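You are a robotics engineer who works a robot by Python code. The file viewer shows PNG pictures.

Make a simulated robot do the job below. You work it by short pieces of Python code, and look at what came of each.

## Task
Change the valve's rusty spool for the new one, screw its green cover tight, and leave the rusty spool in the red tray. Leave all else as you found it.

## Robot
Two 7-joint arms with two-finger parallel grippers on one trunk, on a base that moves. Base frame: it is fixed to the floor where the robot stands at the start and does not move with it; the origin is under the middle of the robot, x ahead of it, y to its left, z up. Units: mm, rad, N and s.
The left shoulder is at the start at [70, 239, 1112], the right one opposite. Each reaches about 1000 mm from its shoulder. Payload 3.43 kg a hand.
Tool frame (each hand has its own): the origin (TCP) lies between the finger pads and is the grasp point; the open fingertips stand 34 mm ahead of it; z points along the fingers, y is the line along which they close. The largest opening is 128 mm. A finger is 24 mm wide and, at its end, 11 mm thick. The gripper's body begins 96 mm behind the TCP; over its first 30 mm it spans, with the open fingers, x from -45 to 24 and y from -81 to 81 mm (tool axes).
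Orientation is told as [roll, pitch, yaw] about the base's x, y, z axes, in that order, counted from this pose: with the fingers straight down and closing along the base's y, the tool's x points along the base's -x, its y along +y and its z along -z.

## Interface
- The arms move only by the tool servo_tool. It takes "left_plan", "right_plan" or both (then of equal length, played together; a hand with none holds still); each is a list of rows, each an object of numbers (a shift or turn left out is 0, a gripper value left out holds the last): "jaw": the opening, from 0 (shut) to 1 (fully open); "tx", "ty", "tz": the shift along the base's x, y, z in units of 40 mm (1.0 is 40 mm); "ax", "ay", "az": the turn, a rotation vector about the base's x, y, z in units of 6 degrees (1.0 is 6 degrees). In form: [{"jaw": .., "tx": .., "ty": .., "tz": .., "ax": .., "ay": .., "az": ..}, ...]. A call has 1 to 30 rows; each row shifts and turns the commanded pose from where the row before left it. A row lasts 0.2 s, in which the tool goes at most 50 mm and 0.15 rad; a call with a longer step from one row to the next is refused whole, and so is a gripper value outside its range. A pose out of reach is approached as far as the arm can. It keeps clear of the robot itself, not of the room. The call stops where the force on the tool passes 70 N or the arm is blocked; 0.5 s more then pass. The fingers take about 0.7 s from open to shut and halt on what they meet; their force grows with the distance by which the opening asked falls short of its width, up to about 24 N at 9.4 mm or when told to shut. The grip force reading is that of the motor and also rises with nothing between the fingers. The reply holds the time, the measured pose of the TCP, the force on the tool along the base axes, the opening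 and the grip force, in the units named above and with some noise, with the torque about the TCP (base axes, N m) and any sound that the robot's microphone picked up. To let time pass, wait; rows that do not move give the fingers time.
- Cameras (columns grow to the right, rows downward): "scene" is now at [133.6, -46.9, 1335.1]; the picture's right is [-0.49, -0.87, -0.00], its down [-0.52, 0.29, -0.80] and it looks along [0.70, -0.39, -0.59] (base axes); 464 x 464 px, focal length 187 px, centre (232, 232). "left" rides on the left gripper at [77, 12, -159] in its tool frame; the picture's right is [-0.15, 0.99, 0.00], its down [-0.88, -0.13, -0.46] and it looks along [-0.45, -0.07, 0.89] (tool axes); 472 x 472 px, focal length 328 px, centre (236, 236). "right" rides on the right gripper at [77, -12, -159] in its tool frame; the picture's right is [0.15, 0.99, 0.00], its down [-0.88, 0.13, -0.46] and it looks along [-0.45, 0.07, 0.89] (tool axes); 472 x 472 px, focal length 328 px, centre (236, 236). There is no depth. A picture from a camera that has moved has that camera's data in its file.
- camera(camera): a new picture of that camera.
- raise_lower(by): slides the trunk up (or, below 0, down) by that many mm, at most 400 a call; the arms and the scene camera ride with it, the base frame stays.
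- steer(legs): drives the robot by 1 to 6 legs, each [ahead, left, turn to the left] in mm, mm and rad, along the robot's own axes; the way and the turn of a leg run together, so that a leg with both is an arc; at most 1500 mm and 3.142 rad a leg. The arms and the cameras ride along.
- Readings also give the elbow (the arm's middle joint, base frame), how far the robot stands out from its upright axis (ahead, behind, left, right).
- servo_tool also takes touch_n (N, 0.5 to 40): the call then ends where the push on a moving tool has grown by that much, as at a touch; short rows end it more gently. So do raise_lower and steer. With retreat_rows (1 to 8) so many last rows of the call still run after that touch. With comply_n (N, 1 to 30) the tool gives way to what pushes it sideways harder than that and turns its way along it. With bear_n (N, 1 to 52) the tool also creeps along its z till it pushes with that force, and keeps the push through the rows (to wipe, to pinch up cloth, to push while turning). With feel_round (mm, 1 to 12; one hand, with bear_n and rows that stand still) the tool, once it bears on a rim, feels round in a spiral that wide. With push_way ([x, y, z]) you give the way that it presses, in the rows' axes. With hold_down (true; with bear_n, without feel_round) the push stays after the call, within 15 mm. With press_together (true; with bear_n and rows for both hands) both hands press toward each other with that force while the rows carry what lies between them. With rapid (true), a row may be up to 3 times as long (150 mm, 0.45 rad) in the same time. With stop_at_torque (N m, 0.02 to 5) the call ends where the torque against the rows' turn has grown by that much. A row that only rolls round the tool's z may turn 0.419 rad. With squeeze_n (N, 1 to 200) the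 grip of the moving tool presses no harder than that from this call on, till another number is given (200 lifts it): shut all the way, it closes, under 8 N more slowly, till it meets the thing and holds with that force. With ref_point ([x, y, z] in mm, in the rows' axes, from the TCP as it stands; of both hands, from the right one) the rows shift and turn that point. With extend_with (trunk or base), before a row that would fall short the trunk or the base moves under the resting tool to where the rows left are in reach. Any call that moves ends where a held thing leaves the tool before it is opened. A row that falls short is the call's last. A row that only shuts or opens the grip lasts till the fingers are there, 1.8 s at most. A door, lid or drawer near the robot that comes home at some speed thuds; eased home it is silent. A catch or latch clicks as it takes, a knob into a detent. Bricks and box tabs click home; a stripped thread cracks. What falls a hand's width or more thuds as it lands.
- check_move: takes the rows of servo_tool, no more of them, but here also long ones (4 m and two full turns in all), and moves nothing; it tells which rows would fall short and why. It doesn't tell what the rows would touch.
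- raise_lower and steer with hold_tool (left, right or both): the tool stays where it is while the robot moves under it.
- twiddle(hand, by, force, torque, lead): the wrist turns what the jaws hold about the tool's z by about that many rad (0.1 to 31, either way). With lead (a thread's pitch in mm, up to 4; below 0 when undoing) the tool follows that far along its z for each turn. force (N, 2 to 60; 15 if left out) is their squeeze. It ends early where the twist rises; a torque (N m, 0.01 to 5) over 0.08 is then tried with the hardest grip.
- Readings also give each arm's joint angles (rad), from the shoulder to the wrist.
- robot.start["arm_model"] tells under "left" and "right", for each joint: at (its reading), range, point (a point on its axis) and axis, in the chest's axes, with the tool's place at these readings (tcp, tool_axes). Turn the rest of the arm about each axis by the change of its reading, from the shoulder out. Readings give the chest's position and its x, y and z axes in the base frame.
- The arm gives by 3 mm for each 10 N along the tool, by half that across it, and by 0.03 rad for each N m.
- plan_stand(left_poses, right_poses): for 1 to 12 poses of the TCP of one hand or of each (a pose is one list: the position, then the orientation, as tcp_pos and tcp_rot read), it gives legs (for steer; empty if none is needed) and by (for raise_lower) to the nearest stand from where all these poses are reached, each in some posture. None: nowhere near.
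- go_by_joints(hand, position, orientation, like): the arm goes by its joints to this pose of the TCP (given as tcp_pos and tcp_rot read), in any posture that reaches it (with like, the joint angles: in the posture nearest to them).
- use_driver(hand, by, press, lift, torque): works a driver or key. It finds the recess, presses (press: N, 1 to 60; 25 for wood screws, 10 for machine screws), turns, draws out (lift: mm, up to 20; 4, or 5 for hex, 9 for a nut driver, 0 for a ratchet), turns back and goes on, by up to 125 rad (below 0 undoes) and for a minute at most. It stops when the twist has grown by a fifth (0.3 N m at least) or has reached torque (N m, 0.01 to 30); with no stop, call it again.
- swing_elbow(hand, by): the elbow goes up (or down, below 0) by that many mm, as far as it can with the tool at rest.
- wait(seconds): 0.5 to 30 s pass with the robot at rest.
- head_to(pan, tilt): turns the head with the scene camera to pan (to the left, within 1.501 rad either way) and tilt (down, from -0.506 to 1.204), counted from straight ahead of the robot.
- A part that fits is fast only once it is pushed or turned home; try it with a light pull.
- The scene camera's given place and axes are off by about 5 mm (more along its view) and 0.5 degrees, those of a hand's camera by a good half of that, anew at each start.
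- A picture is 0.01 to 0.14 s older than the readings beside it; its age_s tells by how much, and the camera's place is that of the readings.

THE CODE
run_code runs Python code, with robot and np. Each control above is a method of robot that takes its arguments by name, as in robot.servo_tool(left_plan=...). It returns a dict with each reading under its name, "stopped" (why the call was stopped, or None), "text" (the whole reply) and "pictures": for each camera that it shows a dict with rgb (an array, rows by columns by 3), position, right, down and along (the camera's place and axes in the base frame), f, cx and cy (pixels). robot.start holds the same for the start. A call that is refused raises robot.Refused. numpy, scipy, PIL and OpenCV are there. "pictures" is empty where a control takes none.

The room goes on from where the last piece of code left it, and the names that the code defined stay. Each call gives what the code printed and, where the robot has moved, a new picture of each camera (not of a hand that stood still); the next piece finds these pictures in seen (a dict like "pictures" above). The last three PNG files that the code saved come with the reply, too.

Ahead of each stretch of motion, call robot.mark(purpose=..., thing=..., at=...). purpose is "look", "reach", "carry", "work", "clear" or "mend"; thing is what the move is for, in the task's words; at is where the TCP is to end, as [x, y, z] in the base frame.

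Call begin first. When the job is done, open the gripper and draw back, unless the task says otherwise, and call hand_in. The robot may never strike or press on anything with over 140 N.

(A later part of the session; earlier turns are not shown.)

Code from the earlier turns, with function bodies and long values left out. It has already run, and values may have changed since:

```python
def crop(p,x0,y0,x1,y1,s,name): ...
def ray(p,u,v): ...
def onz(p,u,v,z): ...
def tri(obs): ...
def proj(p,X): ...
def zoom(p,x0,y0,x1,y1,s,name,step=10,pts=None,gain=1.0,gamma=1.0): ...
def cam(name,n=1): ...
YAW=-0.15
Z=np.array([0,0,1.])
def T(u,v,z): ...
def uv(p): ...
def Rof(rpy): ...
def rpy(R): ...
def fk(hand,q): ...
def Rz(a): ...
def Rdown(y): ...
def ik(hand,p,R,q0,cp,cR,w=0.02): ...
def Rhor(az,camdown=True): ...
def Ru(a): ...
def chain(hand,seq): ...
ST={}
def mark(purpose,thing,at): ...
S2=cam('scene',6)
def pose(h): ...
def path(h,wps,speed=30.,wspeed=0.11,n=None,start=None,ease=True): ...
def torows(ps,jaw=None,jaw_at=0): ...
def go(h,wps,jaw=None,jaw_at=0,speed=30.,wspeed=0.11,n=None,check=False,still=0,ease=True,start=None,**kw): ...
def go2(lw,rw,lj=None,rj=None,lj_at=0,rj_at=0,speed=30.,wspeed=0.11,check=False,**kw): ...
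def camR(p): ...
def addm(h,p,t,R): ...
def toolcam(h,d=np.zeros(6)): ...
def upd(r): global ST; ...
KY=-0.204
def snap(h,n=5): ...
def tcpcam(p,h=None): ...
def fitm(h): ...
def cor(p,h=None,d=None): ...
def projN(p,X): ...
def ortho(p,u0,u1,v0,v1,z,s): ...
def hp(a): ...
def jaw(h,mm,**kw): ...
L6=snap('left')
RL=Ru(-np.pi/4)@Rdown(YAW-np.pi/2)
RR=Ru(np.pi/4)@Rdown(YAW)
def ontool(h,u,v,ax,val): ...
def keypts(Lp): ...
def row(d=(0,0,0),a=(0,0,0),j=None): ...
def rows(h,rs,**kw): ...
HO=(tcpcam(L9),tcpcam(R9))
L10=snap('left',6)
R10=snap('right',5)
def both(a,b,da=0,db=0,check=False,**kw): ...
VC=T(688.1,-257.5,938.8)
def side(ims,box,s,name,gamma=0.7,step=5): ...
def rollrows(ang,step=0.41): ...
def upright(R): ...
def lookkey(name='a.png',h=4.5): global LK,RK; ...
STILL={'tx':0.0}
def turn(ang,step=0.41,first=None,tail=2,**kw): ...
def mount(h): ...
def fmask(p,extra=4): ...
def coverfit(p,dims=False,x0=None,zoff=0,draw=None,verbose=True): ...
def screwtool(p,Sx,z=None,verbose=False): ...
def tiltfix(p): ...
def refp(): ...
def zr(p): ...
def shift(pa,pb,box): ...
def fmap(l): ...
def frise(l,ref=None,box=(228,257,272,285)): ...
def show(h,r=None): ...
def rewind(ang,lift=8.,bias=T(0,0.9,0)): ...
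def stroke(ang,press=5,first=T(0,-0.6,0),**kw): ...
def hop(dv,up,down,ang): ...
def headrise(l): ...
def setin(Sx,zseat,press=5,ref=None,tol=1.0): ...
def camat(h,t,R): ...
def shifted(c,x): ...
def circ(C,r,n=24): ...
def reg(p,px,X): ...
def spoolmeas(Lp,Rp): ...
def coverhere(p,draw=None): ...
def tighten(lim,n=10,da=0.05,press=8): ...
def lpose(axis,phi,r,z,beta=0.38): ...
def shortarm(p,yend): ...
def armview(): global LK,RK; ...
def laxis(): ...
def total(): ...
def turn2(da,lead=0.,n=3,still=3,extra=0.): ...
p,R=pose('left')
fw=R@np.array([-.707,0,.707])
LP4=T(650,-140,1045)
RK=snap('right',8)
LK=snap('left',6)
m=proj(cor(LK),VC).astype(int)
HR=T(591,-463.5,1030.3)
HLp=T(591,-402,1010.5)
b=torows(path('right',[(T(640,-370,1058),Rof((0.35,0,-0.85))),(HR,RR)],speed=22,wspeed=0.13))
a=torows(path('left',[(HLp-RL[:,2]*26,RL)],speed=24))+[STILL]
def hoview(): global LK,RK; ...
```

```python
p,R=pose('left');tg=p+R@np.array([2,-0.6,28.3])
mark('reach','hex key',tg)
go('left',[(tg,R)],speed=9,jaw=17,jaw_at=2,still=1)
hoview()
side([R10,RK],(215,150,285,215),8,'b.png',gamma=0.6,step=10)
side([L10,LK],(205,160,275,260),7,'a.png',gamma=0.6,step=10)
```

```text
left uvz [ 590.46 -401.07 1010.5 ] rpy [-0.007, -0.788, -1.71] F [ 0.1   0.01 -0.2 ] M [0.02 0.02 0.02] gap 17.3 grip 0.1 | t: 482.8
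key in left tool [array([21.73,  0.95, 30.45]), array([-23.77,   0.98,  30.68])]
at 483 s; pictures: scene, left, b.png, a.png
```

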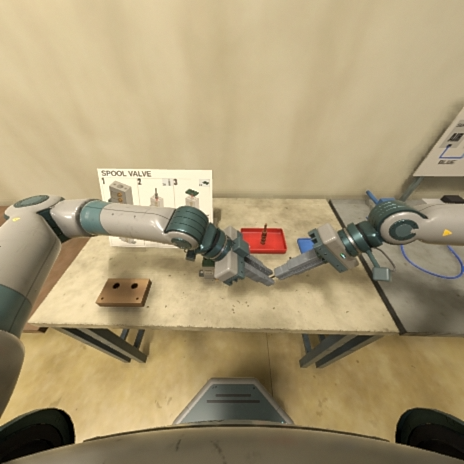

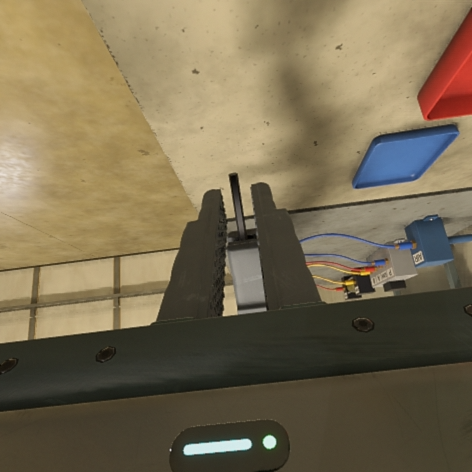

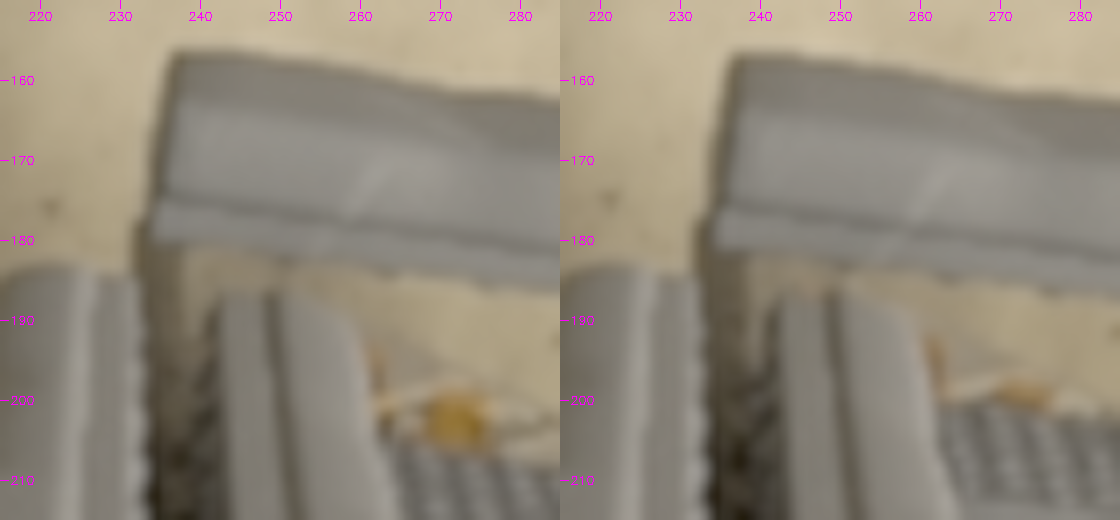

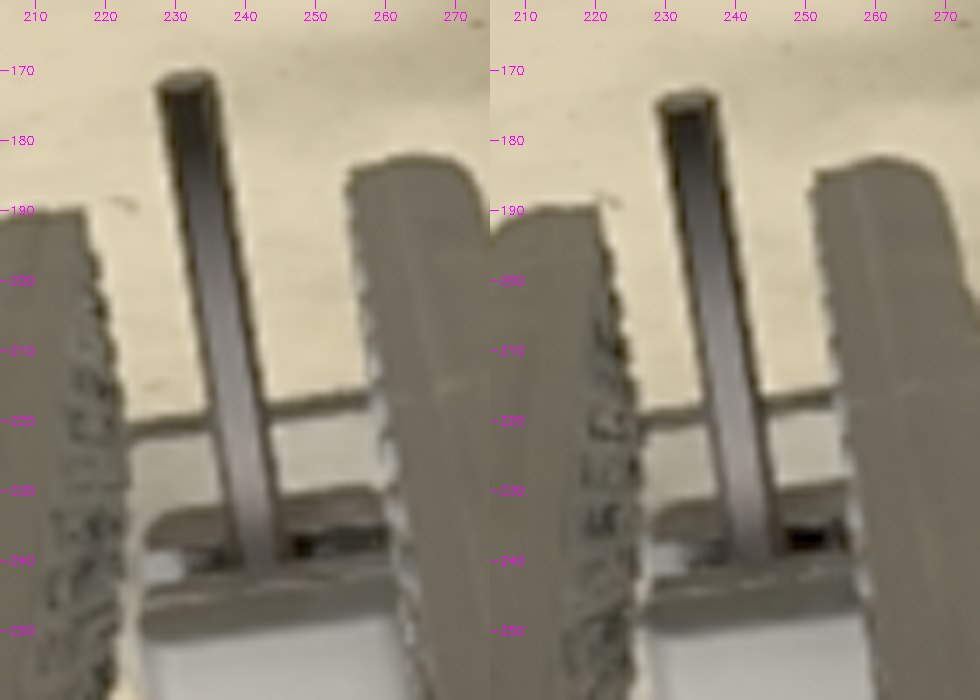

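```python
rows('left',[row(pose('left')[1]@np.array([0,0,1.3])),STILL,{'jaw':0.0}]);show('right')
if 3.5<ST['left_finger_gap']<6:
    mark('clear','hex key',T(540,-790,1120))
    jaw('right',24);show('left')
hoview()
zoom(RK,190,160,290,320,6,'b.png',gamma=0.7)
```

```text
left uvz [ 590.36 -401.69 1010.2 ] rpy [-0.002, -0.788, -1.716] F [-0.55 -0.39 -0.8 ] M [ 0.01  0.02 -0.03] gap 4.6 grip 23.6 | t: 483.9
right uvz [ 592.88 -463.91 1028.3 ] rpy [0.791, 0.001, -0.154] F [ 0.59  0.8  -0.2 ] M [-0.05 -0.03 -0.05] gap 4.7 grip 24.4
right uvz [ 592.19 -464.01 1028.4 ] rpy [0.791, 0.002, -0.145] F [-0.43  0.14 -0.4 ] M [-0.01 -0.   -0.01] gap 23.5 grip 0.1 | t: 484.5
left uvz [ 590.54 -401.56 1010.1 ] rpy [-0.002, -0.786, -1.716] F [0.62 0.6  0.1 ] M [-0.01 -0.01 -0.03] gap 4.6 grip 23.9
key in left tool [array([22.18, -1.17, 28.22]), array([-23.32,  -0.87,  28.43])]
at 485 s; pictures: scene, right, left, a.png, b.png
```

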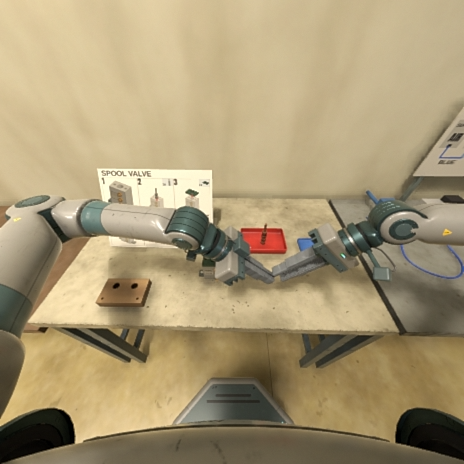

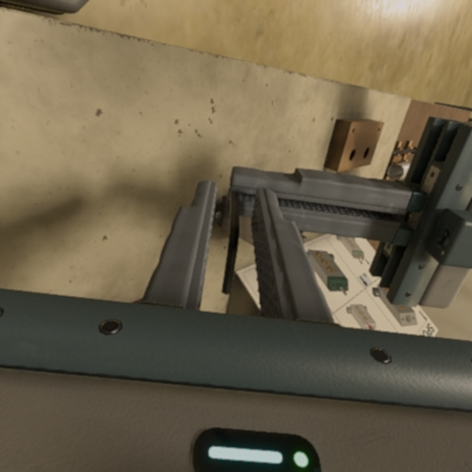

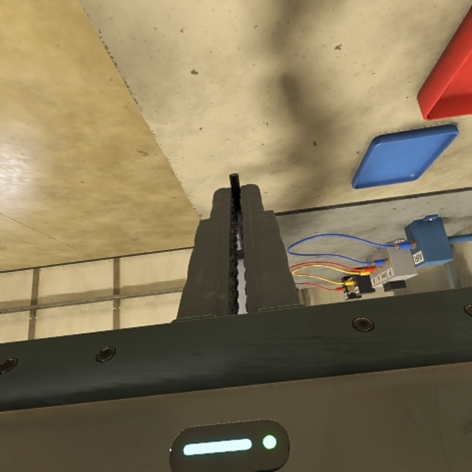

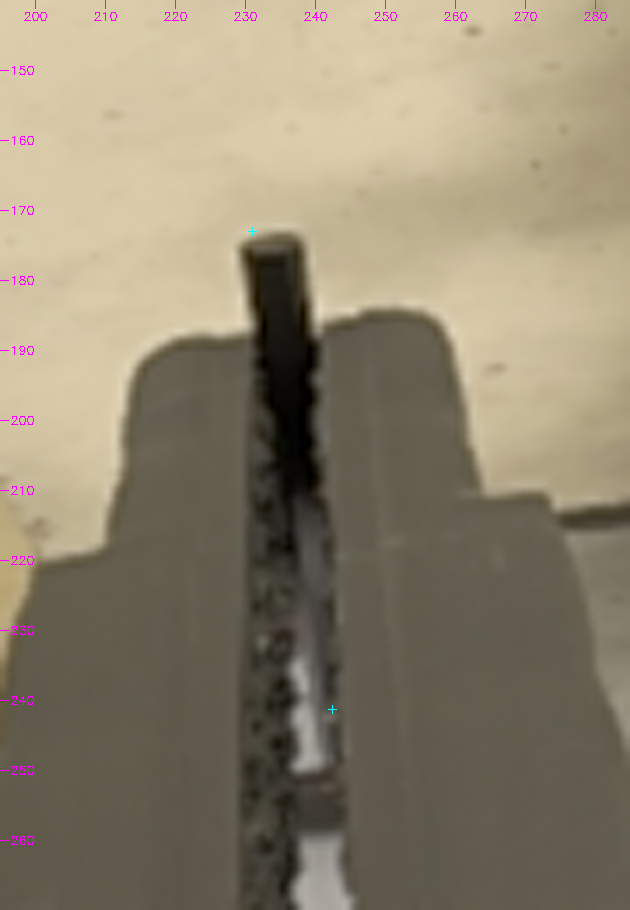

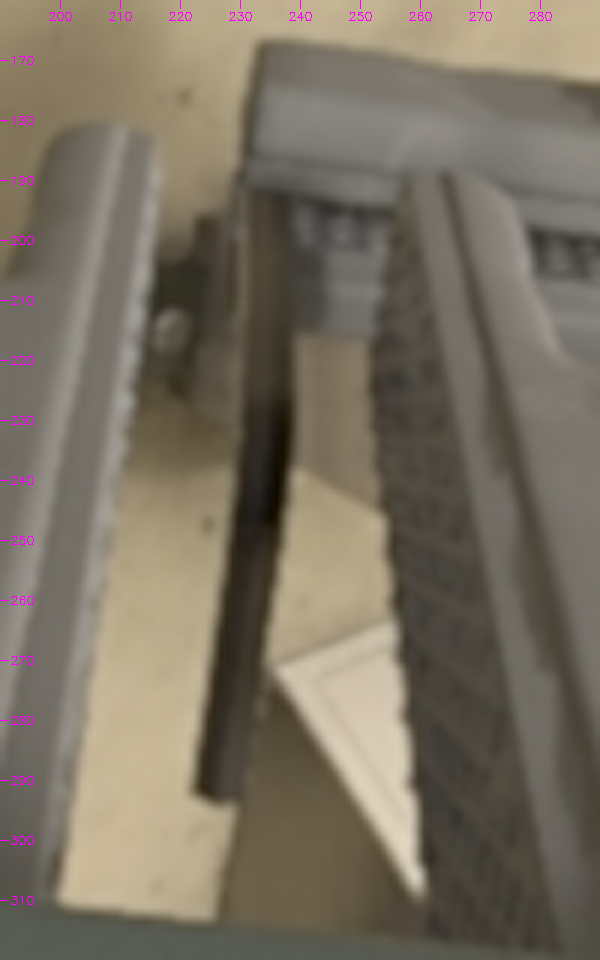

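```python
p,R=pose('right')
b=torows(path('right',[(p-R[:,2]*40,R),(p-R[:,2]*80,R),(T(570,-790,1130),Rdown(YAW))],speed=24),128,8)
KP=T(599.5,-507,884)
a=torows(path('left',[(KP+T(0,8,60),Rdown(KY-0.1)),(KP+Z*16,Rdown(KY))],speed=20,wspeed=0.125))
both(a,b,da=7,check=True)
mark('carry','hex key',KP)
both(a,b,da=7)
if not ST['stopped'] and ST['left_finger_gap']>3.5:
    rows('left',[row((0,0,-3))]*3+[row((0,0,-1.5))]*10,touch_n=3)
LK=snap('left',4)
side([L6,LK],(170,110,340,320),3,'a.png',step=20)
```

```text
24 every row is in reach
left uvz [ 600.76 -508.03  896.3 ] rpy [-0.002, 0.004, -0.204] F [-0.11  0.08  0.1 ] M [-0.02  0.01 -0.01] gap 4.6 grip 24.4
right uvz [ 568.64 -789.99 1131.  ] rpy [0.0, -0.001, -0.15] F [-0.24  0.27 -0.2 ] M [ 0.06  0.01 -0.02] gap 127.6 grip 0.0 | t: 489.8
left uvz [ 599.87 -508.77  883.9 ] rpy [-0.002, 0.002, -0.204] F [-0.12 -0.52  1.  ] M [-0.02 -0.   -0.01] gap 4.6 grip 24.3 | t: 492.2 | stopped in row 9 (left hand): the force on the tool changed by as much as was asked; the commanded pose now lies on the row's line, as far along as the tool got
at 492 s; pictures: scene, right, left, a.png
```

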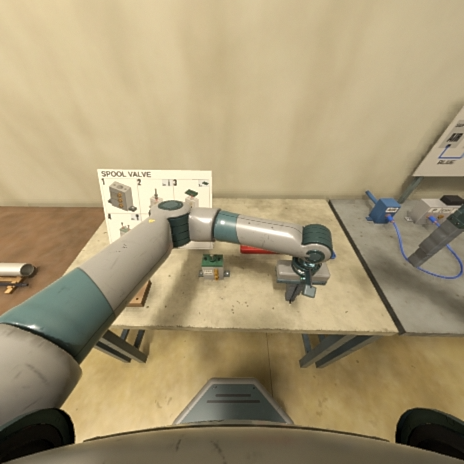

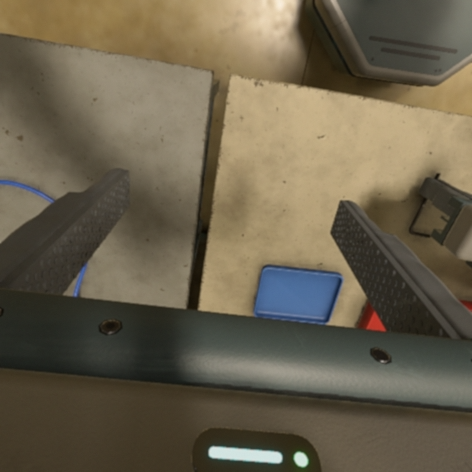

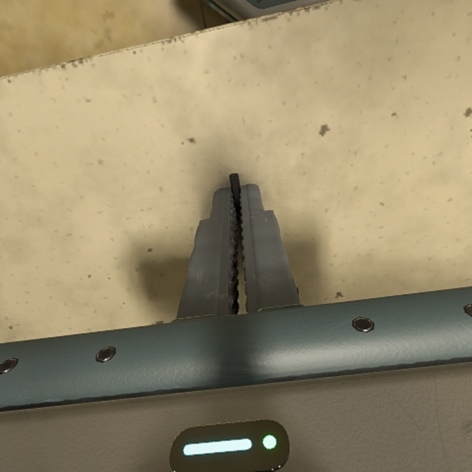

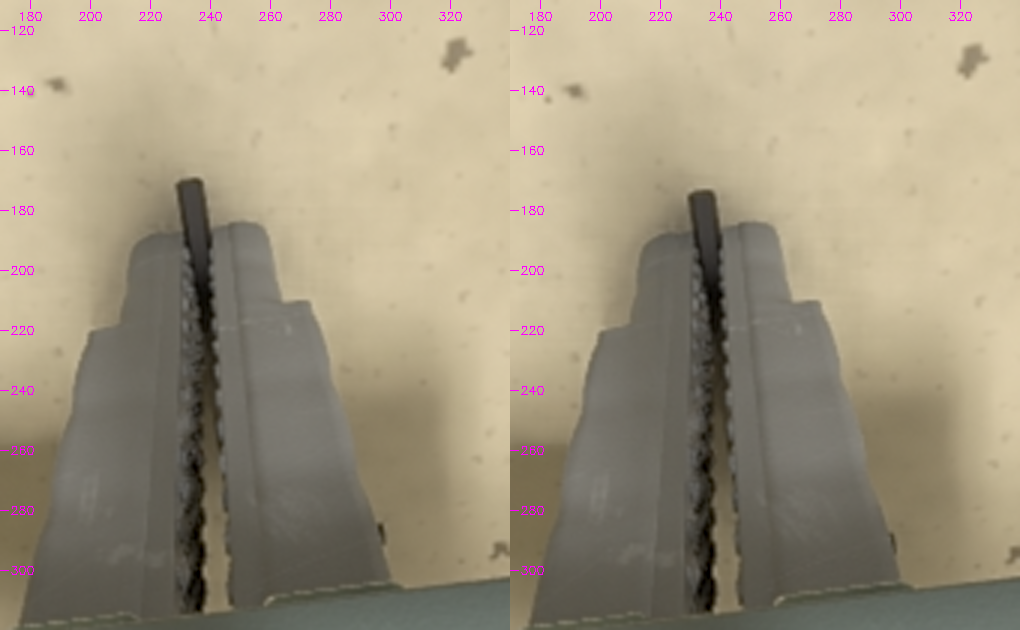

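```python
FIN=T(575,-280,1090)
mark('clear','hex key',FIN)
jaw('left',24)
p,R=pose('left')
rs=torows(path('left',[(p+Z*45,R),(T(588,-430,1030),Rdown(YAW)),(FIN,Rdown(YAW))],speed=28),128,3)
tx=robot.check_move(left_plan=rs)['text'];print(tx)
if tx.startswith('every'): rows('left',rs)
LK=snap('left',8);RK=snap('right',4);SF=cam('scene',6)
m=proj(cor(LK),VC).astype(int);zoom(LK,m[0]-55,m[1]-70,m[0]+55,m[1]+40,9,'a.png',gamma=0.75)
zoom(np.concatenate([S2['rgb'][165:320,85:345],SF['rgb'][165:320,85:345]],0),0,0,260,310,4,'b.png',step=100)
```

```text
left uvz [ 601.65 -507.89  884.  ] rpy [-0.001, 0.004, -0.204] F [0.25 0.34 0.2 ] M [-0.01 -0.04  0.02] gap 23.5 grip 0.0 | t: 492.8
every row is in reach
left uvz [ 574.23 -280.94 1089.1 ] rpy [0.001, -0.005, -0.15] F [-0.34 -0.46 -0.5 ] M [-0.04 -0.01 -0.02] gap 127.7 grip 0.0 | t: 496.1
at 496 s; pictures: scene, left, a.png, b.png
```

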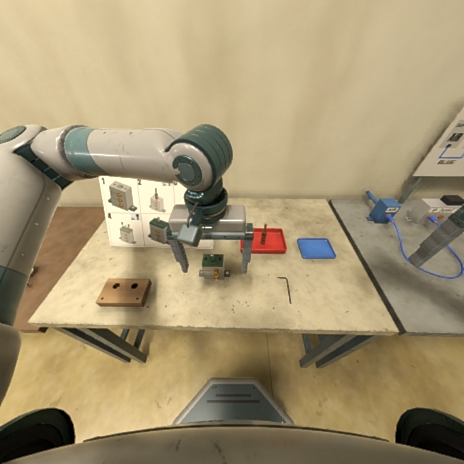

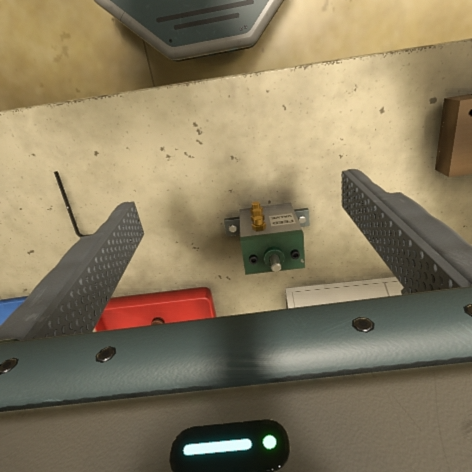

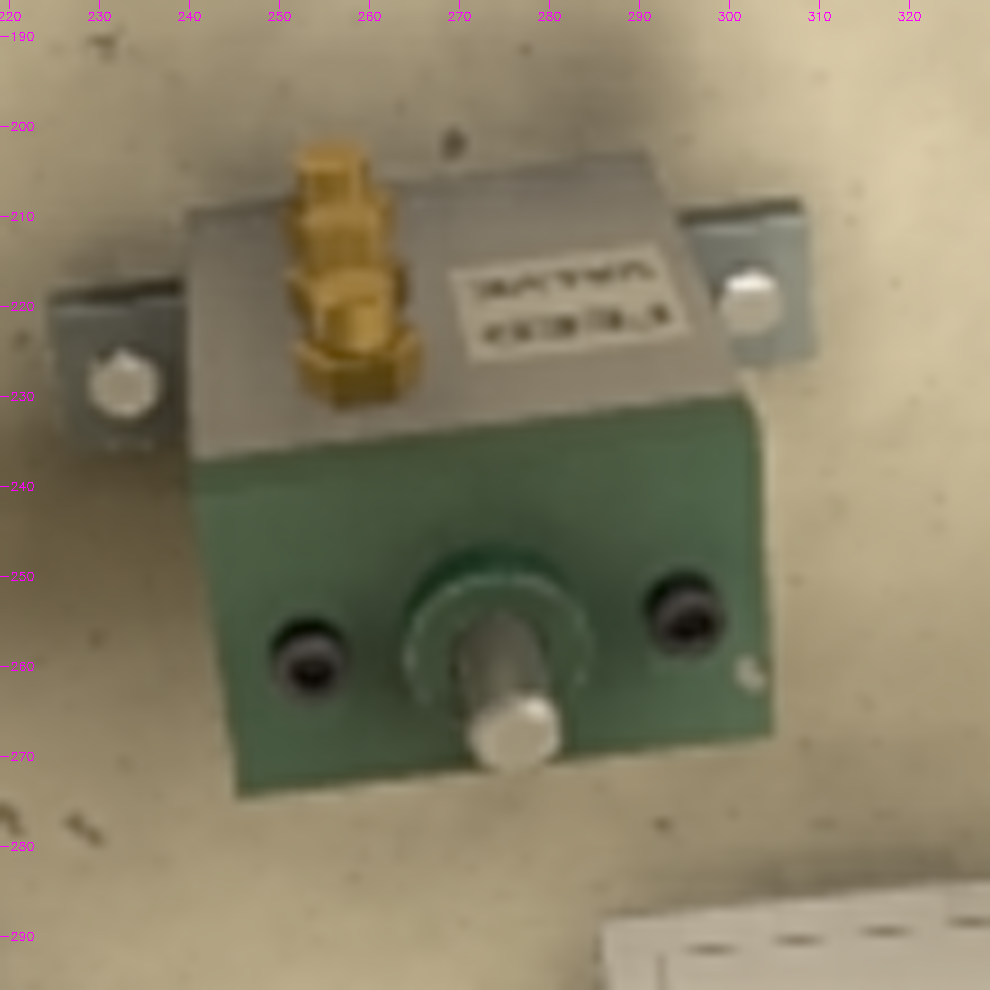

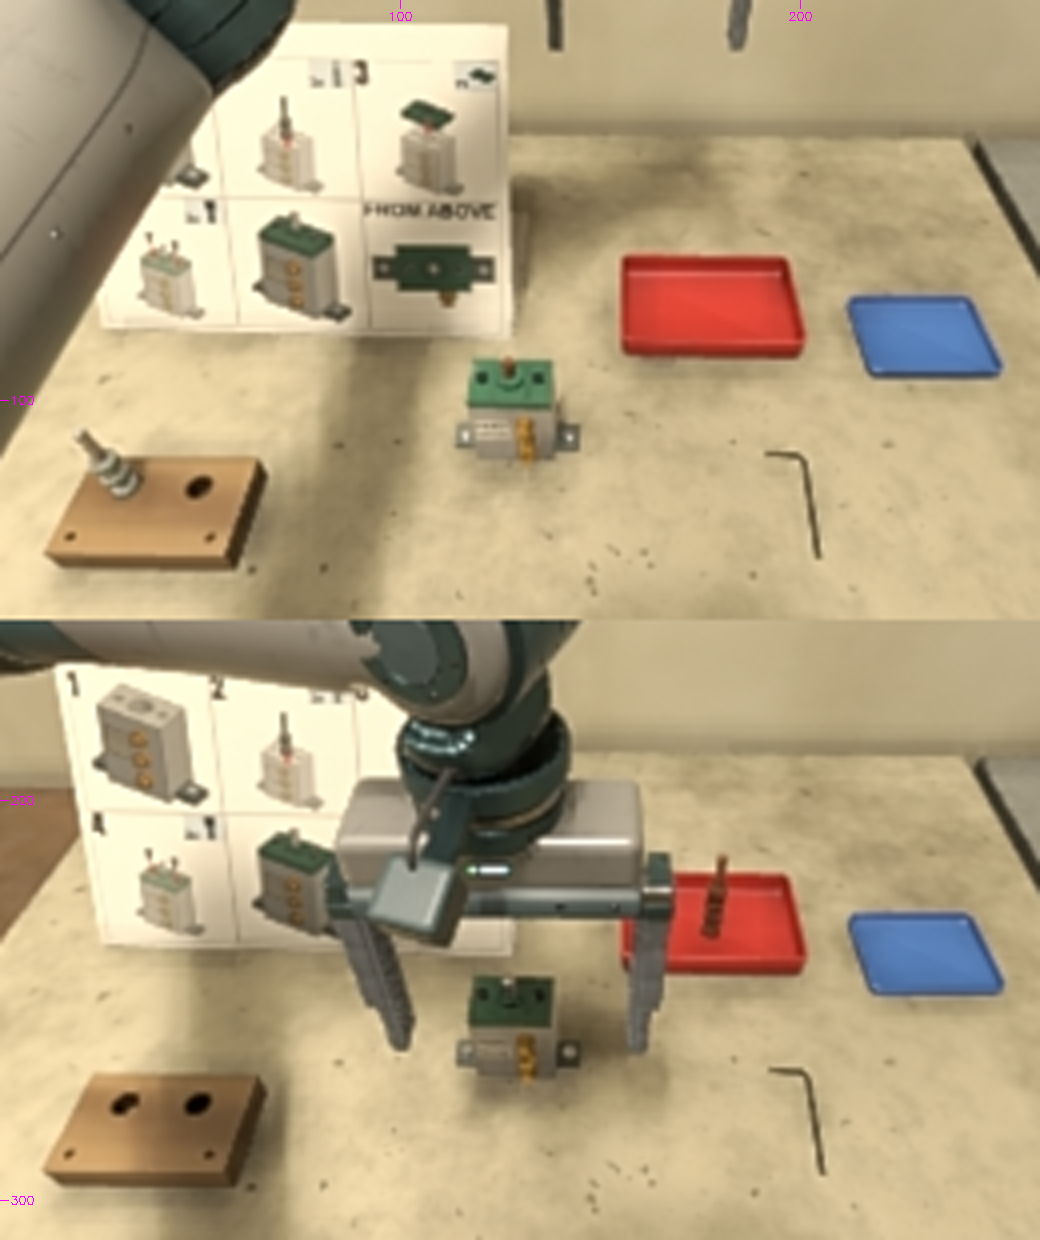

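Request:
hand_in()

```text
Handed in.
```

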